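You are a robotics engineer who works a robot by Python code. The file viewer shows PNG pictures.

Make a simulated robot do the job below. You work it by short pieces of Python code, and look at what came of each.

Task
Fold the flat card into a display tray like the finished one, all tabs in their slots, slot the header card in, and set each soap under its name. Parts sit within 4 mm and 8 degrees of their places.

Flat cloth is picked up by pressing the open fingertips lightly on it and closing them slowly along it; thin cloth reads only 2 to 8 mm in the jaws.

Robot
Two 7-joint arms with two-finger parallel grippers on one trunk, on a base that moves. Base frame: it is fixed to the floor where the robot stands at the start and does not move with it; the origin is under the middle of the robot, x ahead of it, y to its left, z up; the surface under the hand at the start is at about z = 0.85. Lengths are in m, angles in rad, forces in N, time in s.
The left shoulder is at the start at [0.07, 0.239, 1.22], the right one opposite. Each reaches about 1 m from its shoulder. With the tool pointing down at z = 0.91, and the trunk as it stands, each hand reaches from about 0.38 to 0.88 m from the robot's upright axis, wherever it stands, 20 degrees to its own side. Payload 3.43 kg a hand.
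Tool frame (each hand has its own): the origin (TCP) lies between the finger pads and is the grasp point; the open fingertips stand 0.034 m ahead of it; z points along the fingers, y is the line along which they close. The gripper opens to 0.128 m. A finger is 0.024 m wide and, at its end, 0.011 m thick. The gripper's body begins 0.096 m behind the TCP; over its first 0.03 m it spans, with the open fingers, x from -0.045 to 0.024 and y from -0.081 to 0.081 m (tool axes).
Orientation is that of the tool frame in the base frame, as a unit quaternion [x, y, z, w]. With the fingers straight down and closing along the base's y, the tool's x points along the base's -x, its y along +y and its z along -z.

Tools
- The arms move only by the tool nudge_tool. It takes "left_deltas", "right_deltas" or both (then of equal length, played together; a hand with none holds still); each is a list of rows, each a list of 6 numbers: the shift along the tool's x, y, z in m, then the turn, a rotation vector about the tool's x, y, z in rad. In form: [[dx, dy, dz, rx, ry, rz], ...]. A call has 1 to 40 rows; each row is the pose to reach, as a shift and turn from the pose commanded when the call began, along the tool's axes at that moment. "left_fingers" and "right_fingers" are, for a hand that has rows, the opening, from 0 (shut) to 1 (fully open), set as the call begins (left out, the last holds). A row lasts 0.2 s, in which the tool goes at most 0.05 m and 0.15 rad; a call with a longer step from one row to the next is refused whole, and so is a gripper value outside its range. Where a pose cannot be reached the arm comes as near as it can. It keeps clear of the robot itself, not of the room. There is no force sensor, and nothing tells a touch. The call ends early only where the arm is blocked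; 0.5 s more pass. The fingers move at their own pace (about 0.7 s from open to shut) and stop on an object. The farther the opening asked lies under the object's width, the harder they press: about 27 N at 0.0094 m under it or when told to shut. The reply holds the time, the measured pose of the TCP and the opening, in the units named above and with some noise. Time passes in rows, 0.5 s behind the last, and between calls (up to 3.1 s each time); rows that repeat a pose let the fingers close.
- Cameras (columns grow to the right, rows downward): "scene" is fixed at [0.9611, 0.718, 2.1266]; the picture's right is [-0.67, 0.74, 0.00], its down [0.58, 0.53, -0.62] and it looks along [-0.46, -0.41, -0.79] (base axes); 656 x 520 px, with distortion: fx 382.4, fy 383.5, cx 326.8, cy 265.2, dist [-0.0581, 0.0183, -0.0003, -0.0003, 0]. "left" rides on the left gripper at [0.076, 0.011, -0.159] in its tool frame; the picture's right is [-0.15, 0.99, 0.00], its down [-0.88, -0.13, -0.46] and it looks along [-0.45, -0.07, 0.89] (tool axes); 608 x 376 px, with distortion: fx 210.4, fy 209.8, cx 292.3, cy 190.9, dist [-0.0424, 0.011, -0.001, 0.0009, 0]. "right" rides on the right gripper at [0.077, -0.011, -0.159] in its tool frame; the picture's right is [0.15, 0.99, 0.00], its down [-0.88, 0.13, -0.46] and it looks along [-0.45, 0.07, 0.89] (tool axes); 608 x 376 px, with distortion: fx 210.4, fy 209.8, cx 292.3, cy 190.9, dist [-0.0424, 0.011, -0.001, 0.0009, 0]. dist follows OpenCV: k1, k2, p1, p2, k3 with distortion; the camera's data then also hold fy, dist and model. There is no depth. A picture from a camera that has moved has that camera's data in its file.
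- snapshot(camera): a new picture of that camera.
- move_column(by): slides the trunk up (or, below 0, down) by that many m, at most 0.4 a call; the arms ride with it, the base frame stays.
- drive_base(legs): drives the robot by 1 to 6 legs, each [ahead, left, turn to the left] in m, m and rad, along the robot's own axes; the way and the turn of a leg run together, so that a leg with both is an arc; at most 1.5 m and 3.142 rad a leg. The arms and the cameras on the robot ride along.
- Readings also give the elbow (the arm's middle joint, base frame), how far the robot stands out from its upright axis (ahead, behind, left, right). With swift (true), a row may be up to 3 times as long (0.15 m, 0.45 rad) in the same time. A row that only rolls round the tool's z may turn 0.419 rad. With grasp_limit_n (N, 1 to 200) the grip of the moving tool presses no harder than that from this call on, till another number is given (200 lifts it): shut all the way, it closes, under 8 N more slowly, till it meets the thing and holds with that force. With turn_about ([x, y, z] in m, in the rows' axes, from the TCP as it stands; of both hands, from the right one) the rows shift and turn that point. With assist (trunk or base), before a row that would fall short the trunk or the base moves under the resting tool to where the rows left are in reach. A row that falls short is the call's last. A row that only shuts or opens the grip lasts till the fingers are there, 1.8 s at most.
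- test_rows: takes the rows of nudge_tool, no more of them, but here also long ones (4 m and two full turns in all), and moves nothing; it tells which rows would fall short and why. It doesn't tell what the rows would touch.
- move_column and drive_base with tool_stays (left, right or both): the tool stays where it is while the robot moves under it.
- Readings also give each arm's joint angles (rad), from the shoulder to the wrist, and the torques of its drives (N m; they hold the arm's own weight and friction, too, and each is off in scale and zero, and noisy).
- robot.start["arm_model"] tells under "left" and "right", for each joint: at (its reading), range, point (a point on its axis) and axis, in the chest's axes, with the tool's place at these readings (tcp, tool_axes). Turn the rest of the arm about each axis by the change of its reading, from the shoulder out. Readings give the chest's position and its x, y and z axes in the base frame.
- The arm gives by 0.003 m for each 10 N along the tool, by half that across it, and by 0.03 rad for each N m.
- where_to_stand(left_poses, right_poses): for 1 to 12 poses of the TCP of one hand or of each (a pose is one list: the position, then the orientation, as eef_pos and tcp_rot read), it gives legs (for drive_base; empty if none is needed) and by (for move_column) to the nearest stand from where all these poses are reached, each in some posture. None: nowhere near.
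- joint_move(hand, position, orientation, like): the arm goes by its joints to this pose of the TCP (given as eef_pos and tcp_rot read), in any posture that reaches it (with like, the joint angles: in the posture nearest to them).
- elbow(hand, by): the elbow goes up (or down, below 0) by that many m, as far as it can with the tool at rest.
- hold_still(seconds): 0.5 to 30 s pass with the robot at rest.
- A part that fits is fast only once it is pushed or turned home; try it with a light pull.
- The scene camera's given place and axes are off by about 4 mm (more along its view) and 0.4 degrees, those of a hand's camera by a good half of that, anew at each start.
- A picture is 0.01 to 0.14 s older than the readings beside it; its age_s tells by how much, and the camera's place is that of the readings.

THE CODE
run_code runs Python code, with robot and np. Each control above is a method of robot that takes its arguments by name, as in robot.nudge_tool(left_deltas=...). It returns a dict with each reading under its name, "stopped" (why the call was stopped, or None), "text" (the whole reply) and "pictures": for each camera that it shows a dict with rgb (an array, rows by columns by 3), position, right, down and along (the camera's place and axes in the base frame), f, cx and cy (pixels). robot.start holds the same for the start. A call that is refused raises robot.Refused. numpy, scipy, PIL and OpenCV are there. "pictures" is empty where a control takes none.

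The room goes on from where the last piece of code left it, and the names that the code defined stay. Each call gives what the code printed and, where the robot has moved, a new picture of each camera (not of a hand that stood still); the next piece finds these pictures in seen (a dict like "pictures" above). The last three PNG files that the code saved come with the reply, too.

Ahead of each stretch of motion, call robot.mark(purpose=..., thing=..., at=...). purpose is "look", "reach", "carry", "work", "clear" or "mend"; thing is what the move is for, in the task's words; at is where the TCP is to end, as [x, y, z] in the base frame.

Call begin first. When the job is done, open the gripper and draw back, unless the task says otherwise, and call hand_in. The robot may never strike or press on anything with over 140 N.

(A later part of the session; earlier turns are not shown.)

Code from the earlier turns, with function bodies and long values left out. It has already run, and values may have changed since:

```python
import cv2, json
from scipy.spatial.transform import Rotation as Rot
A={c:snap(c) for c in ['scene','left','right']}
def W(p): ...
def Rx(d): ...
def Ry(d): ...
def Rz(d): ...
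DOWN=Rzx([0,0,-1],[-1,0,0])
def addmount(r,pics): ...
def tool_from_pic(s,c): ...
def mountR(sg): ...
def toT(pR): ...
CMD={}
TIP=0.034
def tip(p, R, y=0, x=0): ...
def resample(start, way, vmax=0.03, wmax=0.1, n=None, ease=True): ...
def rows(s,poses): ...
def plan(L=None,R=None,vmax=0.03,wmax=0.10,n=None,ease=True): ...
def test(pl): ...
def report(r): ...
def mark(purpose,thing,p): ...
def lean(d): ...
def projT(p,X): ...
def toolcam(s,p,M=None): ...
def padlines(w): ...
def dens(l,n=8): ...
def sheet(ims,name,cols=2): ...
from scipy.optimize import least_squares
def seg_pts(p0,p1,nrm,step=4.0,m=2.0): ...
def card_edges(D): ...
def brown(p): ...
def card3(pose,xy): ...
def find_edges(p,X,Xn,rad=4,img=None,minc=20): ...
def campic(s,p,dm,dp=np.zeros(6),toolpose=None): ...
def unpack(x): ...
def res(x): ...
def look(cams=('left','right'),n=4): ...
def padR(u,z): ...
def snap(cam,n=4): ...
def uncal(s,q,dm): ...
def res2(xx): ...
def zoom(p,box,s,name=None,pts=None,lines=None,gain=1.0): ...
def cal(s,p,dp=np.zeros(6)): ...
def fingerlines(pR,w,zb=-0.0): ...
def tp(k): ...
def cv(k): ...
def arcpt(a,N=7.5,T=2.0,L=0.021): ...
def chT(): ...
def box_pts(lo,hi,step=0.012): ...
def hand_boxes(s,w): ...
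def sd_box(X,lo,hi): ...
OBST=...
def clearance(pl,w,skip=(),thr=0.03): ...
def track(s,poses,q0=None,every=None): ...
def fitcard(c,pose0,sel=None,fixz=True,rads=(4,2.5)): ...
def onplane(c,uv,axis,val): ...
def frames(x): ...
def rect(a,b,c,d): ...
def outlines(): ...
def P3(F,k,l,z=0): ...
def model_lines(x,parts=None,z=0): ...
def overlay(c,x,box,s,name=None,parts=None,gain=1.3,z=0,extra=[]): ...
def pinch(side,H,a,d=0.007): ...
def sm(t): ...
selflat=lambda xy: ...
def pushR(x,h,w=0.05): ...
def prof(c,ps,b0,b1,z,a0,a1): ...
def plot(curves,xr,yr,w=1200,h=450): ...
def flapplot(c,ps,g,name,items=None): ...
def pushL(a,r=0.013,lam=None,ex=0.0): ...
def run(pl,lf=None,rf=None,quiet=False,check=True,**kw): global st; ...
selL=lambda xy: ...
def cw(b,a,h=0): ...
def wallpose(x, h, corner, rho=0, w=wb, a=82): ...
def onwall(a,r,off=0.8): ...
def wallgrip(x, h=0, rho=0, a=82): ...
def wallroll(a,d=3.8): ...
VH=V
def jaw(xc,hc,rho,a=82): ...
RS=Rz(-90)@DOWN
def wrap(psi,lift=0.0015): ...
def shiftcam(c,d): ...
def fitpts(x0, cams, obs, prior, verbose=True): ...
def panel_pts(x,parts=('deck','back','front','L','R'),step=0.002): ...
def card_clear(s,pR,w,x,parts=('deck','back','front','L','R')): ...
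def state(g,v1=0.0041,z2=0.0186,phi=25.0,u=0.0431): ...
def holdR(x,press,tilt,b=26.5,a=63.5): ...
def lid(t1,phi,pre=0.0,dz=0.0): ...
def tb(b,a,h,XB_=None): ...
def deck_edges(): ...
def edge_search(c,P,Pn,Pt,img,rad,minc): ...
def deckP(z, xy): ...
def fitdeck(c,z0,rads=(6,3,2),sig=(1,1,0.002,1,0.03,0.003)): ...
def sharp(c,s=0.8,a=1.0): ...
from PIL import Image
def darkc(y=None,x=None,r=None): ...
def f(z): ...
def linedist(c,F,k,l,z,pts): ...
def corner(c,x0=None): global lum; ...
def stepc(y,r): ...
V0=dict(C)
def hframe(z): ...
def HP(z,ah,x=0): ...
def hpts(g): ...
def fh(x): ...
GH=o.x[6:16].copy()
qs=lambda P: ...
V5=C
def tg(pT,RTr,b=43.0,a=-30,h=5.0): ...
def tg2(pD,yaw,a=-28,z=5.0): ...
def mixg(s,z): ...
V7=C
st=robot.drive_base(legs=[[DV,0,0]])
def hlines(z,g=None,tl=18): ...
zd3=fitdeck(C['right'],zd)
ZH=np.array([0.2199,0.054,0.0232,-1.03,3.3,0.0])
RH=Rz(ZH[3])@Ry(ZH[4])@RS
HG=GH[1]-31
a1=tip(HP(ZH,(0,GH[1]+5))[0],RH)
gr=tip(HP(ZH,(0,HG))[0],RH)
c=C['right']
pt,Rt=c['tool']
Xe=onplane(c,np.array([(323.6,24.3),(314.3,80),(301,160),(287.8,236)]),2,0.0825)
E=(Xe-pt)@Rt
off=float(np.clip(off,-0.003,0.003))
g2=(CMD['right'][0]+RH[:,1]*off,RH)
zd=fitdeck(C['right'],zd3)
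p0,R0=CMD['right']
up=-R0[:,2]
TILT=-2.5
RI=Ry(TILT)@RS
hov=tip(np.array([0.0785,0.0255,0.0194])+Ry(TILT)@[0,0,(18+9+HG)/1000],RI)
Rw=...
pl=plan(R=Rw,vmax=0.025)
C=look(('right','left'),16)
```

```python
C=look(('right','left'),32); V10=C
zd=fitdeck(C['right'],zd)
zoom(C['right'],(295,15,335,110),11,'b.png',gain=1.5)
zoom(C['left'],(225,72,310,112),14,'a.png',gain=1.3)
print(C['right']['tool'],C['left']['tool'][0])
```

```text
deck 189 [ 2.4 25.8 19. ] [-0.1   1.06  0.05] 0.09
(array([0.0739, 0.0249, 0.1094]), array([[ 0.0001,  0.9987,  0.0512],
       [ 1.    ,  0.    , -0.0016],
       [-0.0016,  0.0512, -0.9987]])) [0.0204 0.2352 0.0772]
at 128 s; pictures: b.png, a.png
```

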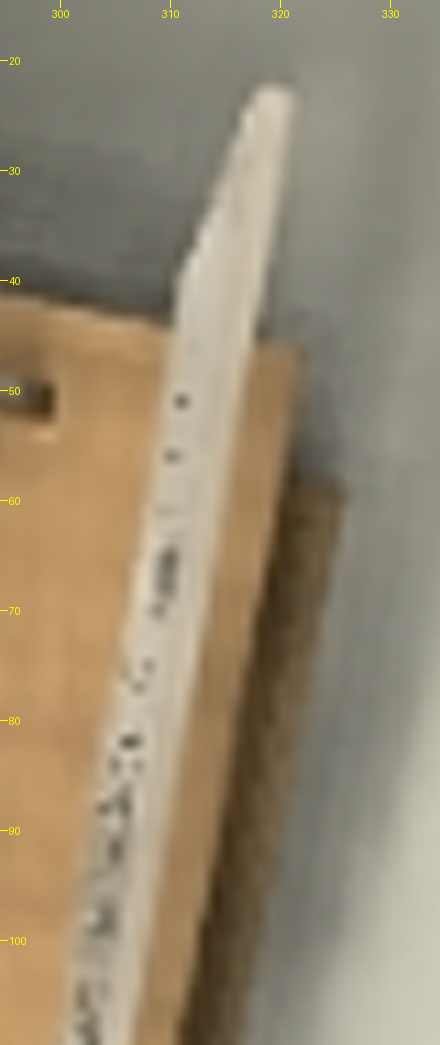

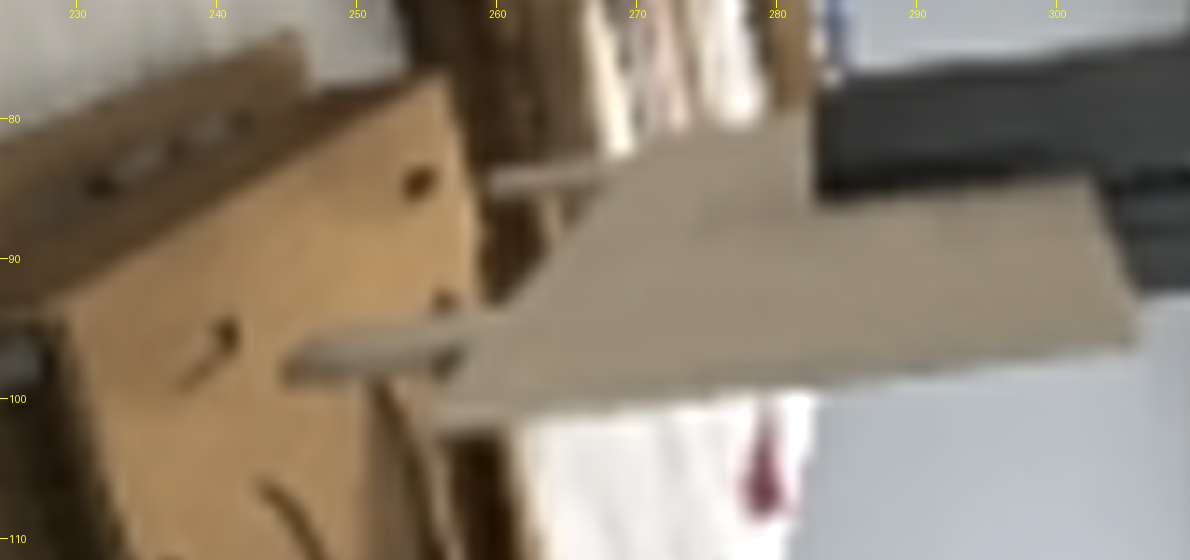

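```python
cR,cL=C['right'],C['left']; pt,Rt=cR['tool']
def hp_tool(x,pt,Rt,ahn):  # header point (a,h,n back) from its pose in the tool: x=[dx,dy,dz,rotvec3]
    ahn=np.atleast_2d(np.array(ahn,float))/1000; q=np.c_[ahn[:,0],ahn[:,2],-ahn[:,1]]
    return pt+(x[:3]+q@Rot.from_rotvec(x[3:6]).as_matrix().T)@Rt.T
def fj(x):
    h=x[:6]; cl=shiftcam(cL,x[6:12]); tl=x[12]; z=x[13:19]; Wh=x[19]; Hh=x[20]
    r=[(projT(cR,hp_tool(h,pt,Rt,[(Wh,Hh,0),(Wh,0,-0.8)]))-[(319.7,22.3),(310.6,39.5)]).ravel()/0.3]
    r.append((projT(cl,hp_tool(h,pt,Rt,[(Wh,0,-0.8),(Wh,Hh,-0.8),(81,-tl,-0.8),(-60,-tl,0),(-Wh,0,0.8)]))-[(255.1,102.75),(305.8,96.5),(244.9,99.1),(259.4,84.7),(271,81.2)]).ravel()/0.4)
    r.append((projT(cl,deckP(z,np.array([(-89,113.2),(-89,-113.2),(-76,83),(-79.3,57),(-77.6,-72),(0.6,113.2),(0.6,-113.2)])))-[(228.2,93),(256.5,76.7),(237.2,99.6),(241.1,94.2),(254.4,84.6),(248.3,163.9),(265.4,120.8)]).ravel()/0.4)
    r+=[(h-[0,0,TIP+HG/1000,0,0,0])/[0.003,0.0004,0.002,0.004,0.01,0.004],x[6:12]/([0.003]*3+[0.004]*3),(z-zd)/[0.0002,0.0002,0.0005,0.001,0.015,0.003],[(Wh-113.3)/0.3,(Hh-59.3)/0.5]]
    return np.concatenate(r)
o=least_squares(fj,np.r_[0,0,TIP+HG/1000,np.zeros(9),18,zd,113.3,59.3],x_scale='jac',loss='soft_l1',f_scale=1.5)
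x=o.x; print(x[:3]*1000,np.degrees(x[3:6]),x[6:9]*1000,x[12],x[13:16]*1000,np.degrees(x[16:19]),x[19:]); print(o.fun[:28].round(1))
HT=x[:6].copy(); TL=x[12]; zs=x[13:19].copy()
tabs=hp_tool(HT,pt,Rt,[(70,-TL,0),(-70,-TL,0)]); slots=deckP(zs,np.array([(-77.65,70),(-77.65,-70)]))
print('tabs',tabs*1000,'\nslots',slots*1000,'\ndiff',(slots-tabs)*1000)
print('tilt',np.degrees(np.arcsin(Rt[2,1])))
```

```text
[ 0.3833  0.1245 62.1528] [ 0.1362 -0.1968 -0.1612] [1.8769 1.5465 2.7578] 17.58207831663496 [ 2.3647 25.8509 18.9166] [-0.0958  0.8298 -0.0141] [113.3302  58.8749]
[-0.8 -0.4  1.3  0.6 -0.7 -0.6  0.6 -0.3  0.5  0.8 -0.4  2.3 -0.2 -0.4  0.3 -1.6 -0.5 -0.1  0.3  0.7 -0.9 -0.3  0.6  0.9  0.1  0.3 -0.1 -0.6]
tabs [[ 77.8614  95.0467  29.4207]
 [ 78.2199 -44.9509  30.1456]] 
slots [[ 80.1235  95.7213  20.024 ]
 [ 79.8895 -44.2785  20.0585]] 
diff [[  2.2621   0.6746  -9.3967]
 [  1.6696   0.6725 -10.0871]]
tilt 2.9325475531807217
at 128 s; pictures: none, as the robot has not moved
```

```python
p0,R0=CMD['right']; tc=tabs.mean(0); sc_=slots.mean(0)
dR=Rz(-0.24)@Rx(0.25)
def hpose(depth,dR=dR,db=0.0):   # tab tips `depth` under the deck's top, header plane through the slots' centre line
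    Rn=dR@Rt; dn=Rn[:,2]; tgt=sc_+[db,0,0]+dn*depth
    pn=tgt-dR@(tc-pt)            # measured-frame TCP
    return p0+(pn-pt), dR@R0
pl=plan(R=[hpose(-0.005),hpose(0.004)],n=5)
print([(P[0]*1000).round(1) for P in pl['right']])
mark('work','slot the header card in',pl['right'][-1][0])
run(pl)
C=look(('right','left'),16)
zoom(C['left'],(215,66,300,116),14,'a.png',gain=1.3)
zd1=fitdeck(C['right'],zd)
```

```text
[array([ 75.2,  25.6, 106.9]), array([ 76.3,  25.8, 103.6]), array([ 76.5,  25.8, 100.1]), array([76.7, 25.8, 96.6]), array([76.8, 25.9, 94.9])]
left tcp [ 19.4 235.3  77.8] tip [ 16.1 201.4  77.8] err [-3.6  0.8  1.9] [-0.1 -0.2  0. ] w 0.0062
    q [0.398, 0.881, -0.634, 1.677, -0.621, 1.189, -0.063] tau [17.32, 12.99, 10.08, 6.02, 1.34, -0.22, -0.07] elb [-0.27  0.6   0.12]
right tcp [76.5 24.9 95. ] tip [78.1 24.8 61. ] err [-0.3 -1.   0.1] [-0.3 -0.2  0.1] w 0.0011
    q [1.429, 0.333, -1.491, 1.84, -1.742, 1.635, -0.08] tau [26.17, -0.91, 10.88, 0.55, -0.17, 0.09, -0.06] elb [ 0.   -0.31  0.32]
stopped None clock 128.9 chest [-0.4734  0.0421  0.3694]
deck 193 [ 1.4 25.9 19.3] [-0.14  0.95  0.17] 0.08
at 129 s; pictures: scene, right, a.png
```

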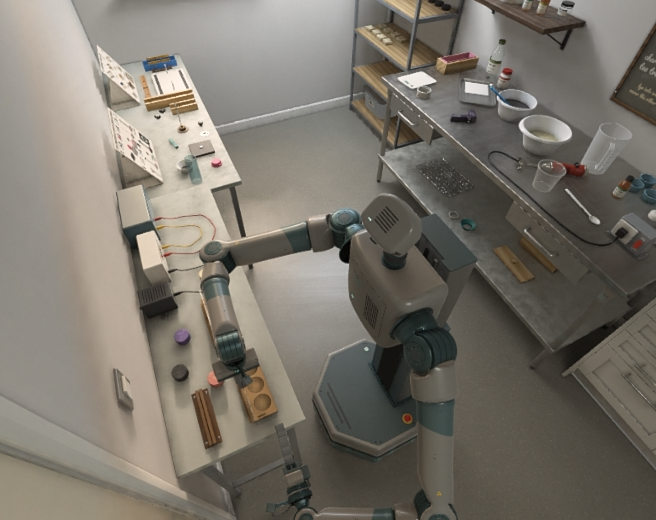

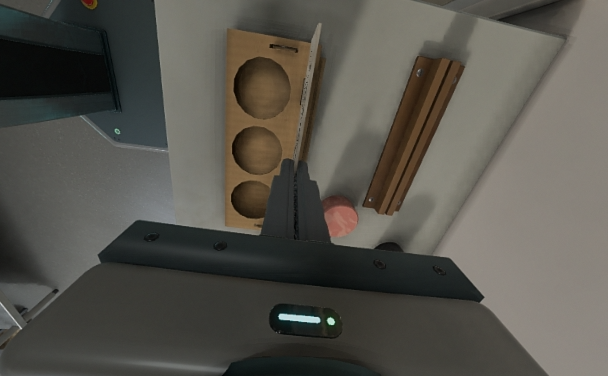

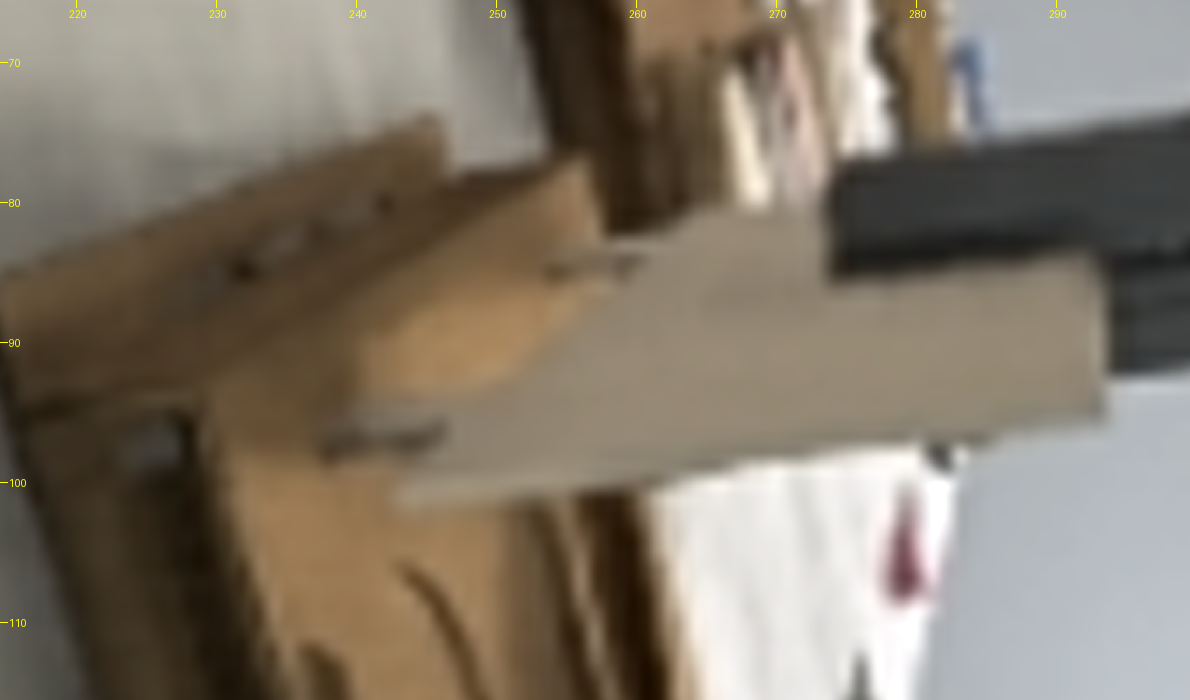

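```python
pl=plan(R=[hpose(0.0205)],n=5)
mark('work','slot the header card in',pl['right'][-1][0])
run(pl)
C=look(('right','left'),16); V11=C
zoom(C['left'],(210,66,295,116),14,'a.png',gain=1.4)
zd1=fitdeck(C['right'],zd)
pt1,Rt1=C['right']['tool']; print(hp_tool(HT,pt1,Rt1,[(113,0,0),(-113,0,0)])*1000, deckP(zd1,np.array([(-77.65,113),(-77.65,-113)]))*1000)
```

```text
left tcp [ 19.1 235.2  77.9] tip [ 15.8 201.3  77.9] err [-3.9  0.7  2. ] [-0.1 -0.2  0. ] w 0.0062
    q [0.398, 0.881, -0.634, 1.676, -0.621, 1.19, -0.063] tau [16.93, 12.46, 9.89, 5.55, 1.36, -0.14, -0.06] elb [-0.27  0.6   0.12]
right tcp [75.8 25.7 81.5] tip [77.6 25.7 47.5] err [-1.8 -0.2  3.1] [-0.2 -0.5  0.2] w 0.0011
    q [1.408, 0.337, -1.501, 1.838, -1.768, 1.618, -0.084] tau [22.65, -0.93, 7.93, 0.68, 0.05, -0.1, 0.02] elb [ 0.   -0.31  0.31]
stopped None clock 130.2 chest [-0.4743  0.0426  0.3692]
deck 185 [ 0.2 25.9 17.7] [-0.15  1.04  0.37] 0.11
[[ 77.6644 138.5424  19.1011]
 [ 78.0009 -87.4573  19.2426]] [[ 78.1325 138.7116  19.859 ]
 [ 77.5239 -87.283   18.4184]]
at 130 s; pictures: scene, right, a.png
```

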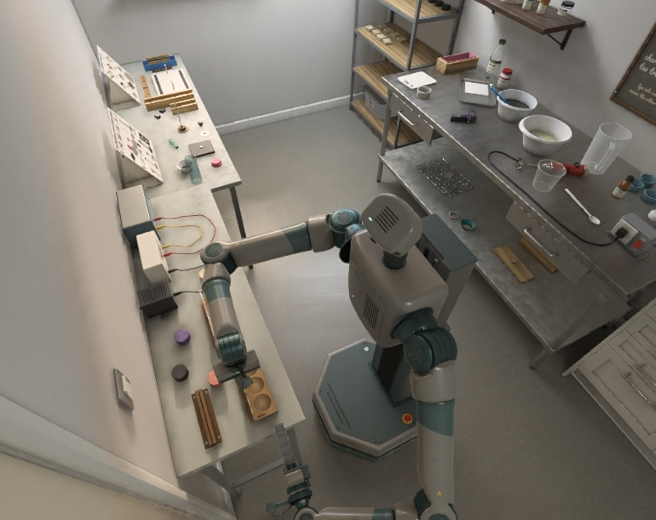

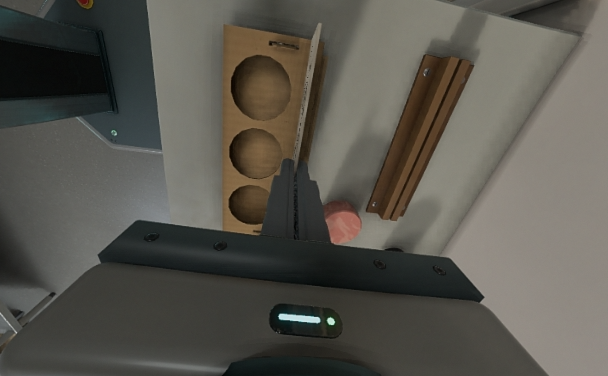

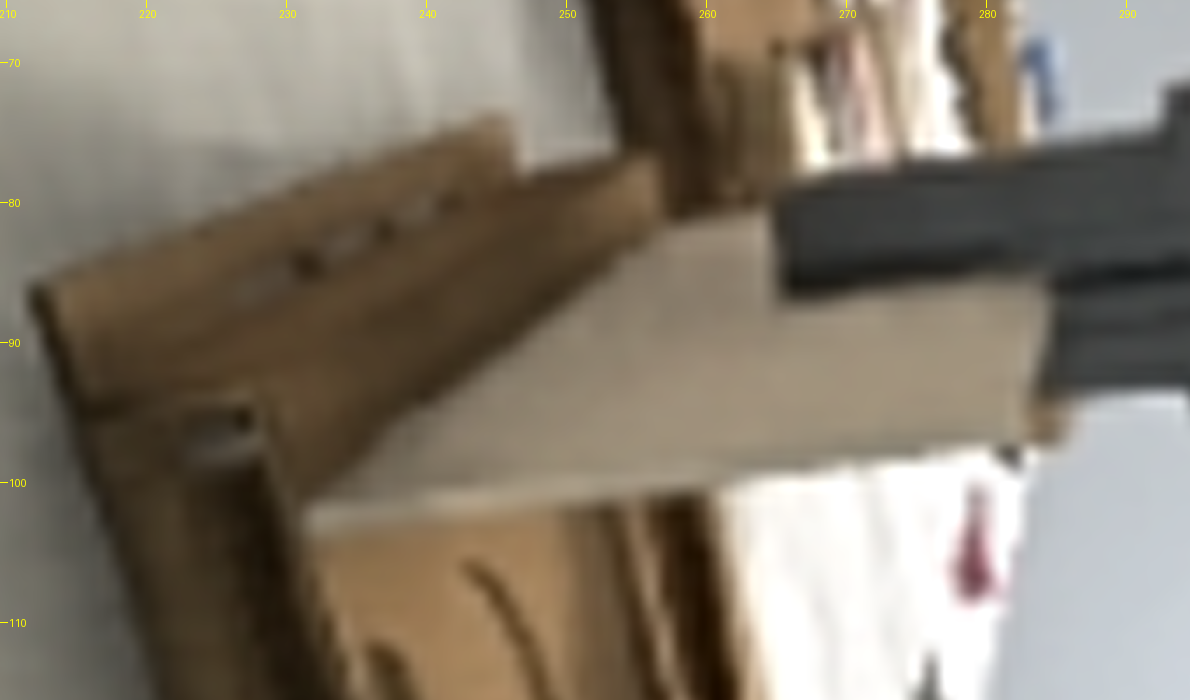

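```python
pc,Rc=CMD['right']; piv=pc+Rc@[0,0,TIP+(HG+17.6)/1000]
d2=Ry(2.6); Pn=(piv+d2@(pc-piv)+[0,0,-0.003],d2@Rc)
pl=plan(R=[Pn],n=4)
mark('work','slot the header card in',Pn[0])
run(pl)
C=look(('right','left'),24); V12=C
zoom(C['left'],(210,66,295,116),14,'a.png',gain=1.4)
zd1=fitdeck(C['right'],zd)
pt1,Rt1=C['right']['tool']; print(hp_tool(HT,pt1,Rt1,[(113,0,0),(-113,0,0)])*1000, deckP(zd1,np.array([(-77.65,113),(-77.65,-113)]))*1000, np.degrees(np.arcsin(Rt1[2,1])))
zoom(C['right'],(270,10,340,130),8,'b.png',gain=1.5)
```

```text
left tcp [ 19.9 234.8  77.8] tip [ 16.6 201.   77.8] err [-3.1  0.4  1.9] [-0.1 -0.2  0. ] w 0.0062
    q [0.398, 0.881, -0.634, 1.674, -0.621, 1.19, -0.063] tau [17.55, 11.98, 9.73, 5.3, 1.26, -0.21, -0.08] elb [-0.27  0.6   0.11]
right tcp [79.8 25.7 80.1] tip [79.9 25.6 46.1] err [-1.4 -0.2  4.6] [-0.3 -0.4  0.2] w 0.0011
    q [1.405, 0.33, -1.492, 1.785, -1.724, 1.623, -0.126] tau [19.04, -0.81, 6.28, -0.61, -0.42, -0.22, 0.06] elb [-0.   -0.31  0.3 ]
stopped None clock 131.5 chest [-0.4755  0.0427  0.3702]
deck 189 [ 1.4 26.1 19.3] [-0.19  0.48  0.2 ] 0.1
[[ 79.03   138.6805  19.9352]
 [ 79.3925 -87.3192  19.8863]] [[ 79.4066 138.8864  20.3745]
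 [ 78.6736 -87.111   19.5867]] 0.1980401490847428
at 132 s; pictures: scene, right, a.png, b.png
```

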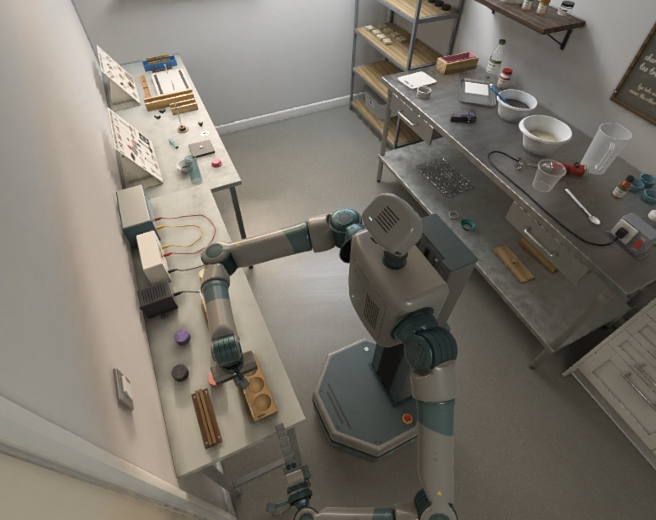

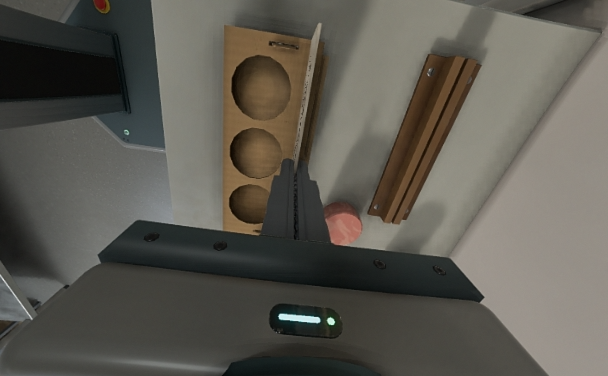

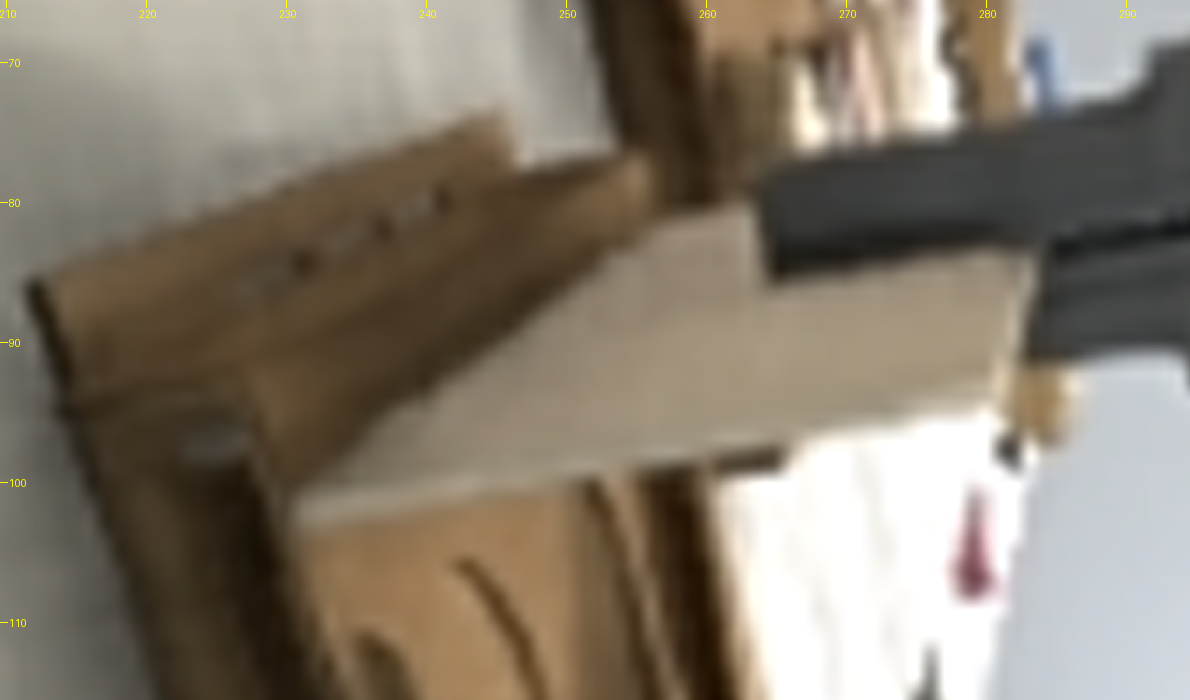

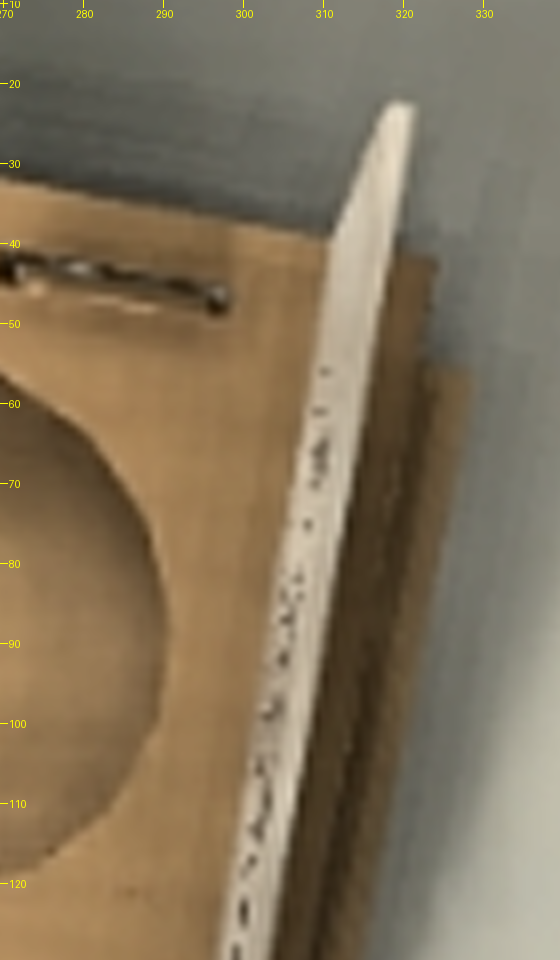

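```python
pc,Rc=CMD['right']; home=(pc+[-0.0008,0,0.0046],Rc)
Pn=(home[0]+[0,0,0.0035],Rc)
mark('work','check the header card with a light pull',Pn[0])
run(plan(R=[Pn],n=3))
C=look(('right','left'),24); V13=C
zoom(C['left'],(205,66,290,116),14,'a.png',gain=1.4)
zd1=fitdeck(C['right'],zd)
pt1,Rt1=C['right']['tool']; print(hp_tool(HT,pt1,Rt1,[(113,0,0),(-113,0,0)])*1000, deckP(zd1,np.array([(-77.65,113),(-77.65,-113)]))*1000, np.degrees(np.arcsin(Rt1[2,1])))
```

```text
left tcp [ 20.4 234.8  77.9] tip [ 17.2 201.   77.9] err [-2.6  0.4  2. ] [-0.1 -0.2  0. ] w 0.0062
    q [0.398, 0.883, -0.634, 1.677, -0.621, 1.189, -0.063] tau [16.19, 13.43, 8.85, 5.3, 1.28, -0.17, -0.09] elb [-0.27  0.6   0.12]
right tcp [79.4 24.2 83.5] tip [79.4 24.5 49.5] err [-1.  -1.7 -0.1] [ 0.2 -0.1  0.2] w 0.0011
    q [1.408, 0.332, -1.489, 1.794, -1.717, 1.627, -0.12] tau [26.74, -0.92, 10.88, 0.51, 0.02, 0.23, 0.12] elb [ 0.   -0.31  0.31]
stopped None clock 132.7 chest [-0.4735  0.0427  0.3701]
deck 185 [ 1.6 27.3 19.4] [-0.31  0.62  0.05] 0.09
[[ 78.9046 139.5808  22.6731]
 [ 79.0287 -86.4187  22.2054]] [[ 79.8733 139.8301  20.3002]
 [ 78.6546 -86.1665  20.1165]] 0.04021005677687273
at 133 s; pictures: scene, a.png
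```

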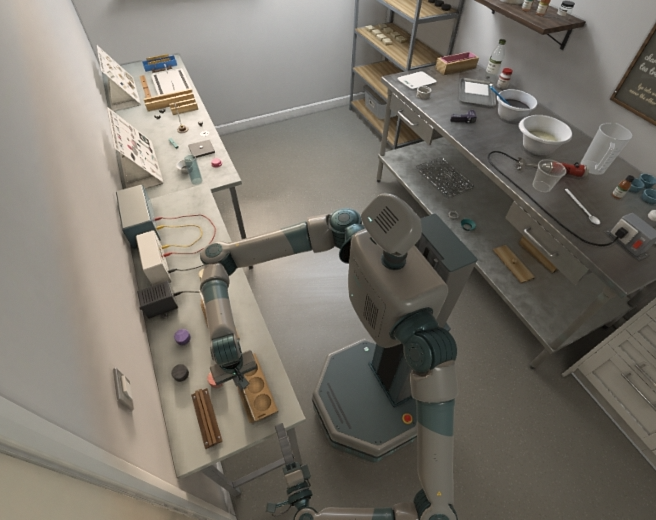

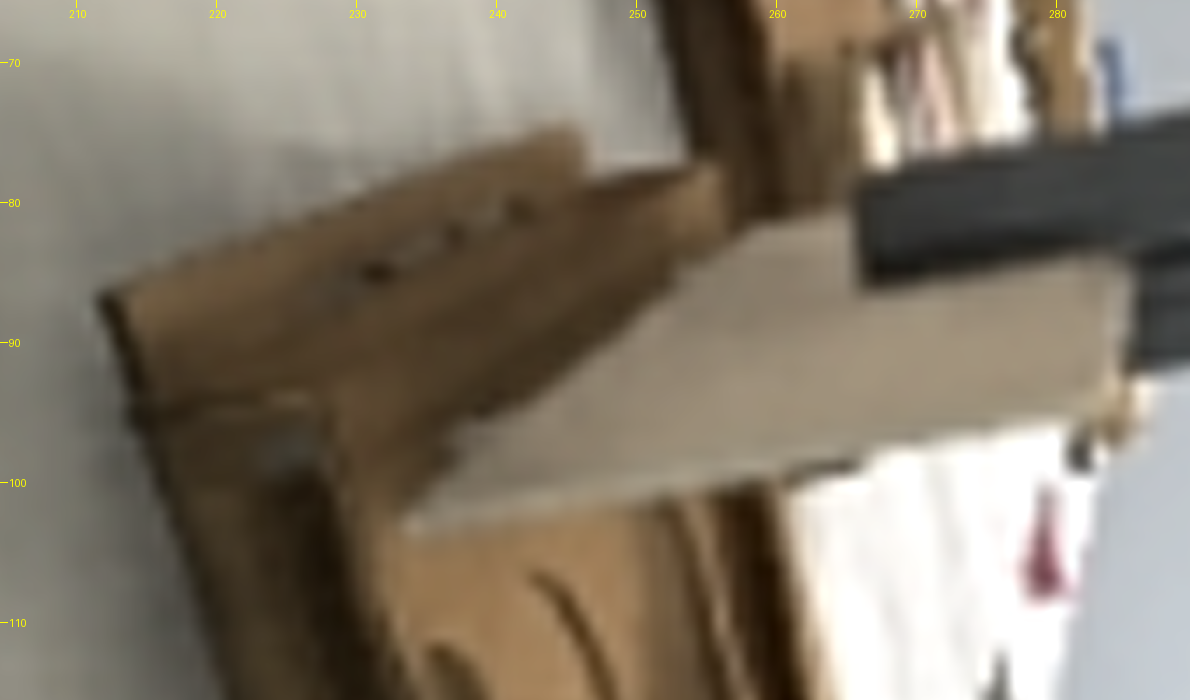

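```python
pc,Rc=CMD['right']
piv=home[0]+Rc@[0,0,TIP+(HG+17.6)/1000]; d3=Ry(0.35)
h2=(piv+d3@(home[0]-piv)+[0.0007,0,0],d3@Rc)
mark('work','slot the header card in',h2[0])
rowsR=[(h2[0]+[0,0,0.001],h2[1]),(h2[0]+[0,0,-0.0025],h2[1]),(h2[0]+[0,0,-0.0045],h2[1]),(h2[0]+[0,0,-0.0035],h2[1]),(h2[0]+[0,0,-0.001],h2[1])]
run({'right':rowsR})
C=look(('right','left'),16)
a=zoom(C['left'],(205,66,290,116),12,'a.png',gain=1.4)
zd1=fitdeck(C['right'],zd)
pt1,Rt1=C['right']['tool']; hs=hp_tool(HT,pt1,Rt1,[(113,0,0),(-113,0,0)])*1000; ds=deckP(zd1,np.array([(-77.65,113),(-77.65,-113)]))*1000; print(hs-ds, np.degrees(np.arcsin(Rt1[2,1])))
if abs((hs-ds)[:,2].mean())<0.8:
    mark('clear','the header card',h2[0])
    run({'right':[CMD['right']]},rf=0.03)
    C=look(('right','left'),24); V14=C
    zoom(C['left'],(205,66,290,116),12,'b.png',gain=1.4)
    zoom(C['right'],(250,10,350,250),4,'c.png',gain=1.4)
```

```text
left tcp [ 20.5 234.7  77.4] tip [ 17.2 200.8  77.4] err [-2.5  0.2  1.5] [-0.1 -0.2  0. ] w 0.0062
    q [0.398, 0.881, -0.634, 1.676, -0.621, 1.19, -0.063] tau [17.56, 13.26, 10.33, 5.58, 1.35, -0.3, -0.01] elb [-0.27  0.6   0.11]
right tcp [81.3 25.1 80.4] tip [81.3 25.3 46.4] err [-0.3 -0.8  1.3] [ 0.1 -0.4  0.2] w 0.0011
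    q [1.405, 0.33, -1.491, 1.785, -1.719, 1.625, -0.127] tau [25.4, -0.77, 9.94, 1.08, -0.38, 0.08, -0.13] elb [ 0.   -0.31  0.3 ]
stopped None clock 133.9 chest [-0.4751  0.0448  0.3699]
deck 190 [ 1.6 27.1 18.9] [-0.28  0.39  0.13] 0.08
[[-0.2876 -0.3518 -0.1381]
 [ 1.1485 -0.3547  0.1062]] -0.13073266544615766
left tcp [ 19.6 234.4  76.5] tip [ 16.4 200.6  76.5] err [-3.4 -0.1  0.6] [-0.1 -0.2  0. ] w 0.0062
    q [0.398, 0.881, -0.634, 1.677, -0.621, 1.189, -0.063] tau [16.63, 13.54, 9.73, 5.67, 1.29, -0.21, -0.13] elb [-0.27  0.6   0.11]
right tcp [79.6 24.7 80.2] tip [79.5 24.8 46.2] err [-2.  -1.2  1.1] [-0.1 -0.3  0.2] w 0.0298
    q [1.405, 0.328, -1.492, 1.782, -1.719, 1.625, -0.129] tau [26.77, -0.44, 10.32, 0.55, -0.1, 0.12, -0.04] elb [ 0.   -0.31  0.3 ]
stopped None clock 134.4 chest [-0.4742  0.0434  0.3692]
at 134 s; pictures: scene, right, a.png, b.png, c.png
```

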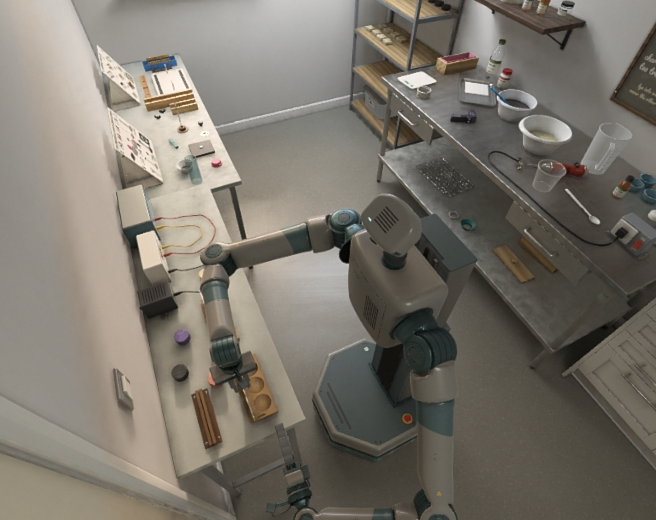

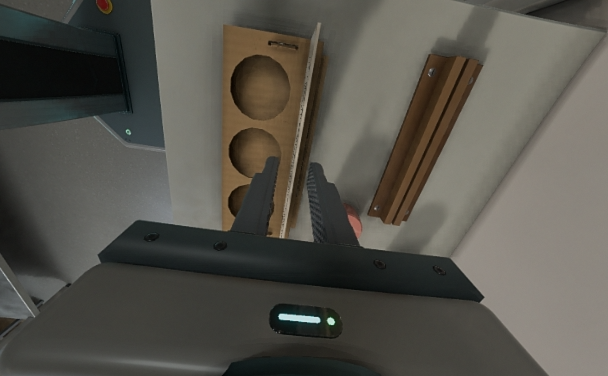

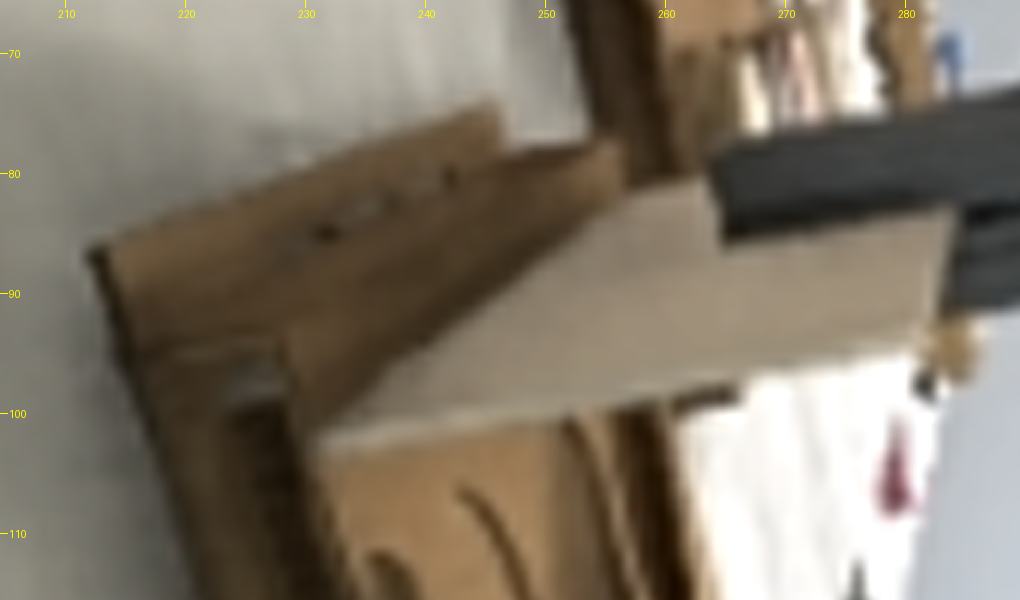

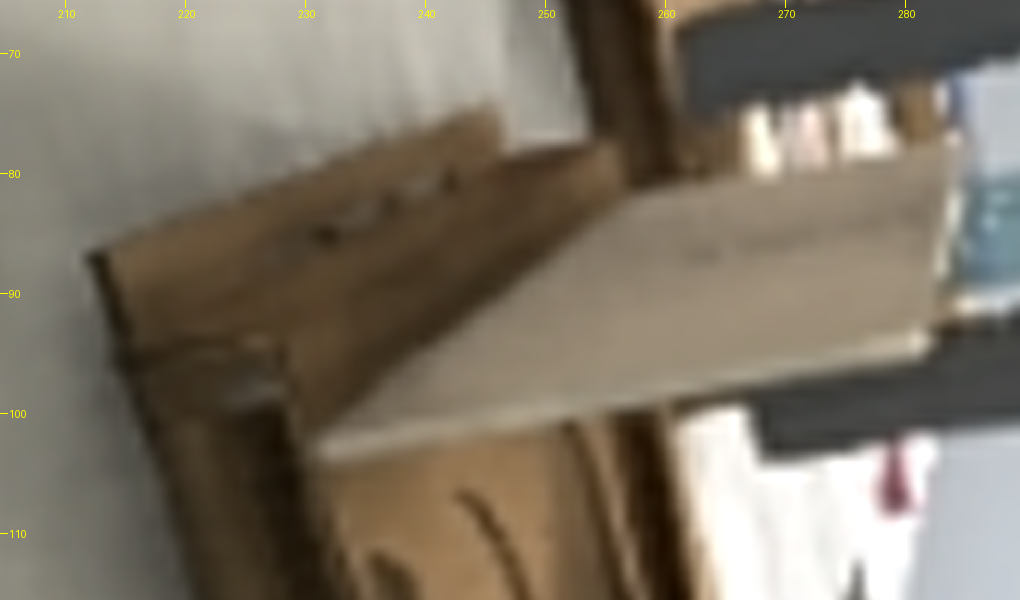

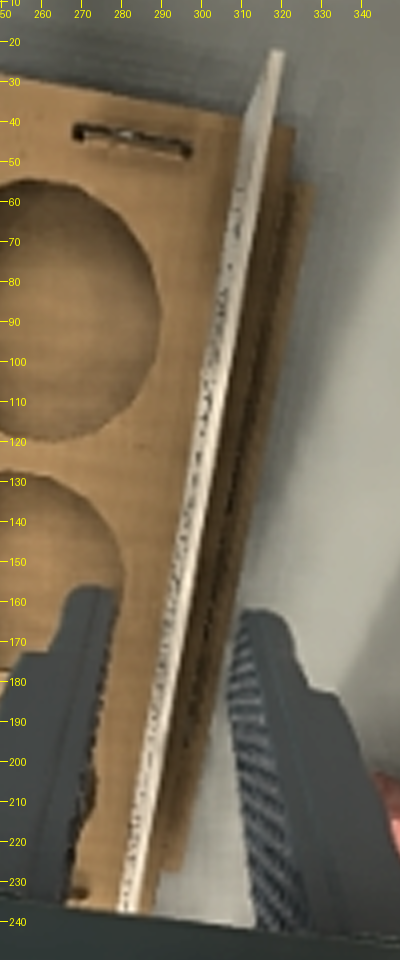

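```python
zoom(V0['left'],(260,45,300,100),14,'a.png',gain=1.6)
zoom(V7['right'],(275,185,330,245),14,'b.png',gain=1.4)
sc=snap('scene',8); V15=sc
zoom(sc,(150,250,290,430),6,'c.png',gain=1.2)
```

```text
at 134 s; pictures: a.png, b.png, c.png
```

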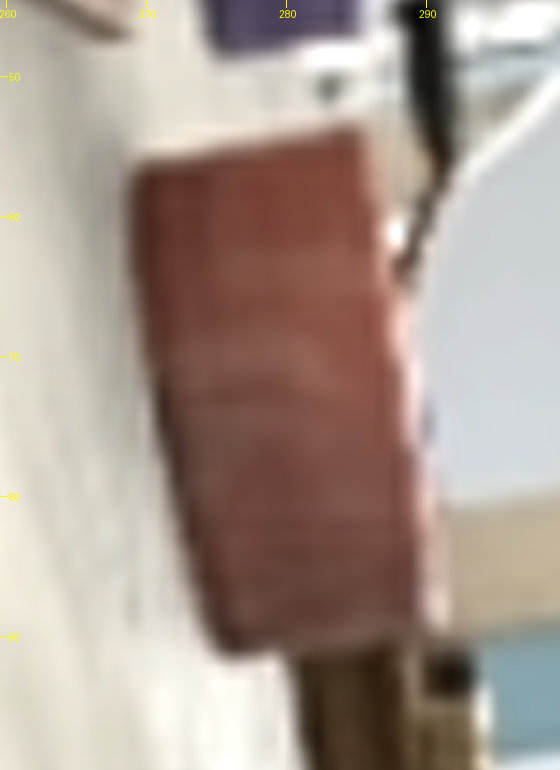

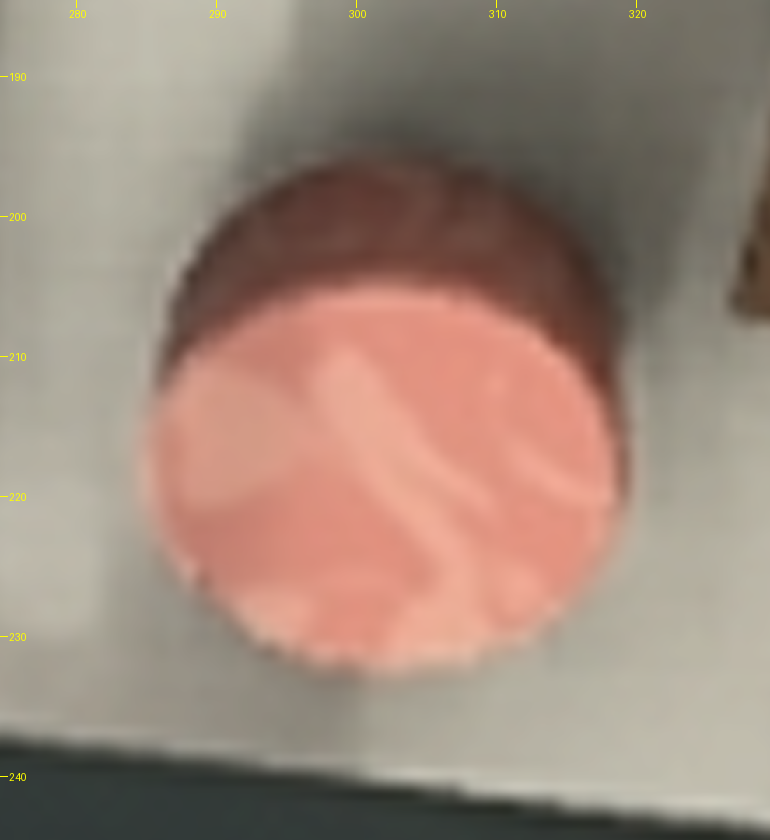

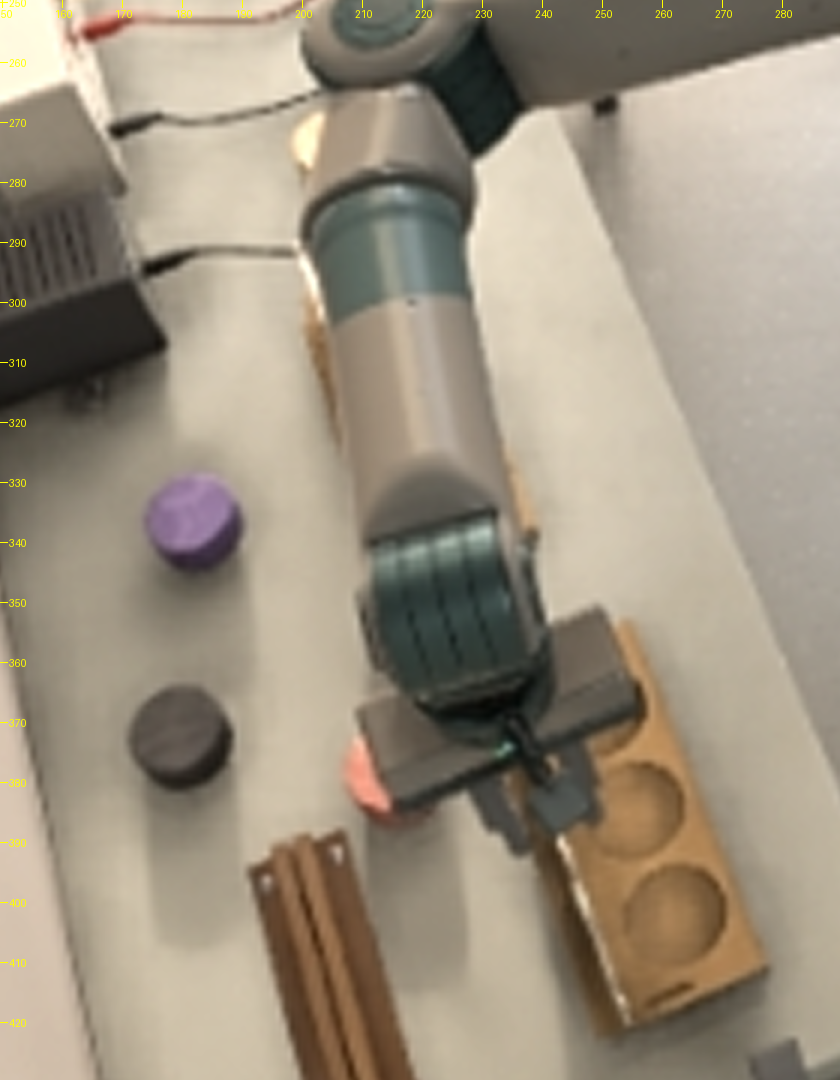

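```python
from scipy.ndimage import label as ndlabel
ANG=np.linspace(0,2*np.pi,48,endpoint=False); NN=np.c_[np.cos(ANG),np.sin(ANG)]
def cylpts(v,u,r,H,z0=0.0003,ch=0.001):
    a=np.linspace(0,2*np.pi,72,endpoint=False); out=[]
    for rr,z in ((r-ch,z0),(r,z0+ch),(r,z0+H-ch),(r-ch,z0+H)): out.append(np.c_[v+rr*np.cos(a),u+rr*np.sin(a),np.full(72,z)])
    return np.vstack(out)
def support(c,score,thr,seed,rad=45,s=4):
    x0,y0=int(seed[0])-rad,int(seed[1])-rad
    M=np.array([[s,0,(-x0+0.5)*s-0.5],[0,s,(-y0+0.5)*s-0.5]],float)
    im=cv2.warpAffine(score.astype(np.float32),M,(2*rad*s,2*rad*s),flags=cv2.INTER_LINEAR,borderValue=-1e3)
    lab,n=ndlabel(im>thr); k=lab[rad*s,rad*s]; yy,xx=np.nonzero(lab==k)
    P=np.c_[(xx+0.5)/s+x0-0.5,(yy+0.5)/s+y0-0.5]
    return (P@NN.T).max(0)+0.5/s
pink=lambda c:(lambda r:(r[...,0]-r[...,1])/(r[...,0]+15))(c['rgb'].astype(float))
views=[V7['right'],V10['right'],V5['right'],V0['left'],VH['left']]
sup=[support(c,pink(c),0.17,projT(c,np.array([[0.15,-0.06,0.02]]))[0],rad=30) for c in views]
def fc(x):
    r=[]
    for i,(c,h) in enumerate(zip(views,sup)):
        r.append(((projT(shiftcam(c,np.r_[x[4+3*i:7+3*i],0,0,0]),cylpts(*x[:4]))@NN.T).max(0)-h)/0.5)
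    return np.r_[np.concatenate(r),x[4:]/0.001*3]
o=least_squares(fc,np.r_[0.15,-0.06,0.027,0.028,np.zeros(15)],x_scale=0.001,loss='cauchy',f_scale=1)
print(o.x[:4]*1000,(o.x[4:]*1000).round(1),[np.median(np.abs(o.fun[48*i:48*i+48])).round(2) for i in range(5)])
CL=o.x[:4].copy()
ims=[]
for i,c in enumerate(views):
    cc=shiftcam(c,np.r_[o.x[4+3*i:7+3*i],0,0,0]); q=projT(cc,cylpts(*CL)); m=q.mean(0).astype(int)
    ims.append(zoom(c,(m[0]-28,m[1]-28,m[0]+28,m[1]+28),6,lines=[q[:72],q[216:]],gain=1.4))
S=Image.new('RGB',(336*3,336*2))
for i,im in enumerate(ims): S.paste(im,(336*(i%3),336*(i//3)))
S.save('a.png')
zoom(A['scene'],(180,250,250,320),12,'b.png',gain=1.1)
for k,uv in (('clay',(215.6,377.6)),('char',(179.3,371.3)),('lav',(181.7,335))): print(k,onplane(sc,uv,2,CL[3]))
```

```text
[155.1125 -54.6071  26.945   27.6111] [ 0.1  1.5 -0.1 -0.5  0.1 -0.   0.7 -0.1  0.   0.1 -0.   0.4 -0.5 -0.1 -2. ] [np.float64(0.27), np.float64(0.3), np.float64(0.25), np.float64(0.76), np.float64(0.48)]
clay [[ 0.1667 -0.0539  0.0276]]
char [[ 0.2744 -0.1294  0.0276]]
lav [[ 0.2348 -0.2647  0.0276]]
at 134 s; pictures: a.png, b.png
```

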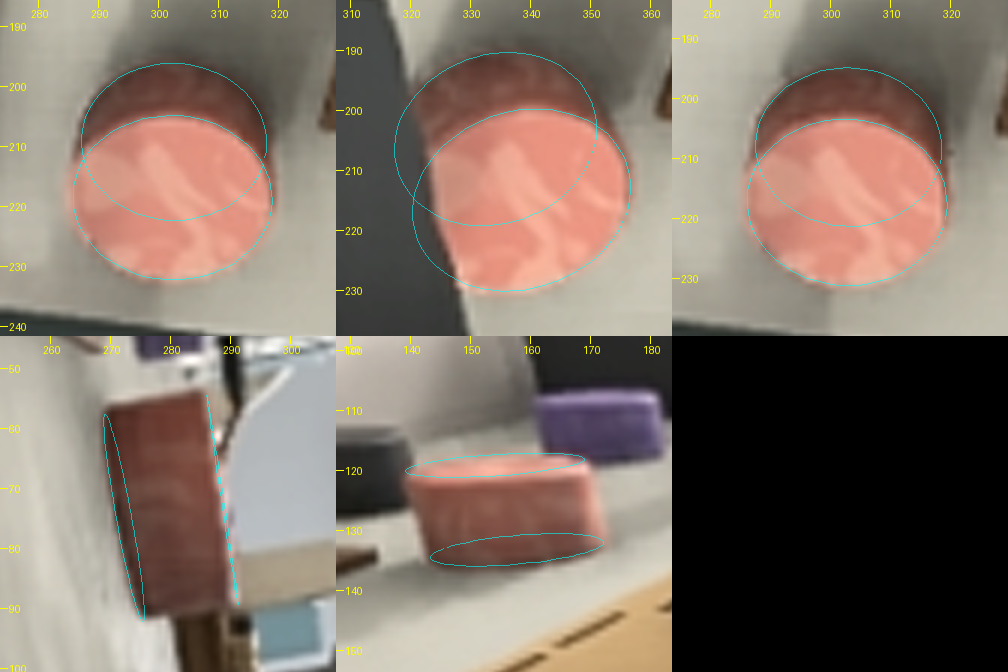

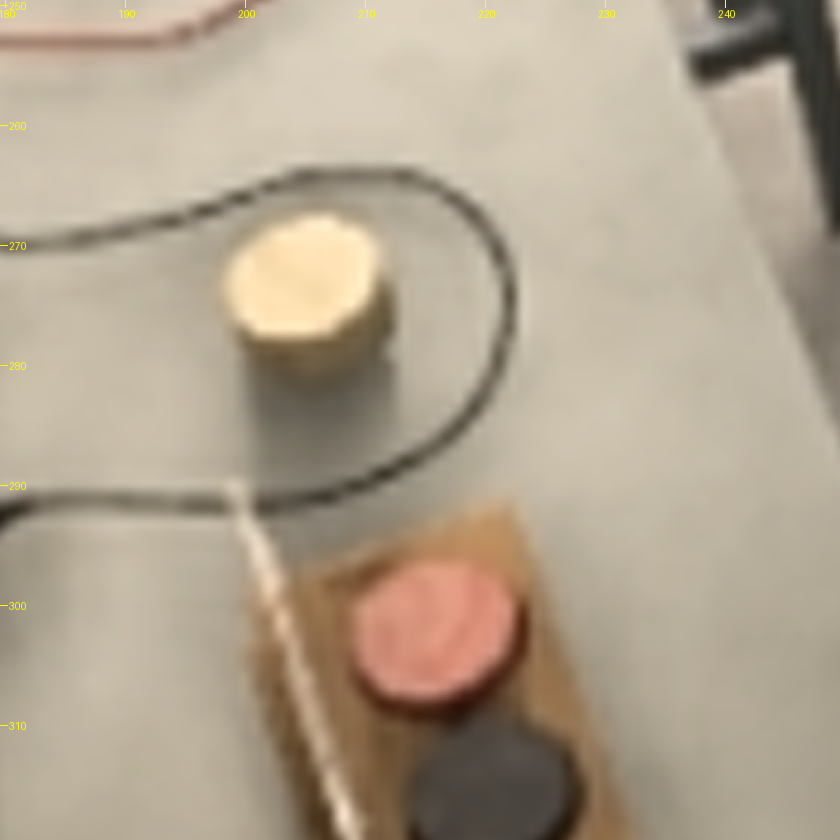

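```python
print(onplane(A['scene'],(204.9,272.6),2,0.0278))
OBST['tray']=([0.0,-0.088,0],[0.099,0.141,0.021]); OBST['header']=([0.077,-0.088,0],[0.083,0.141,0.080]); OBST['holder']=([0.19,-0.042,0],[0.249,0.15,0.021])
ZG=0.0182
p0,R0=CMD['right']
cl=np.array([0.1555,-0.0540]); 
Rw=[(p0+[0,0,0.03],R0),(p0+[0.003,-0.003,0.052],Rz(8)@RS),tip([0.12,-0.018,0.103],Rz(50)@RS),tip([cl[0]-0.004,cl[1]+0.004,0.085],Rz(84)@RS),tip([*cl,0.05],DOWN),tip([*cl,ZG],DOWN)]
pl=plan(R=Rw,vmax=0.032,wmax=0.14)
print(len(pl['right'])); clearance(pl,{'left':0.007,'right':0.078},thr=0.02); test(pl)
```

```text
[[ 0.0834 -0.5076  0.0278]]
18
  clear ('right', 'tip', 'clay') 3.0 row 16
  clear ('right', 'tip', 'table') 17.9 row 17
every row is in reach
at 134 s; pictures: scene
```

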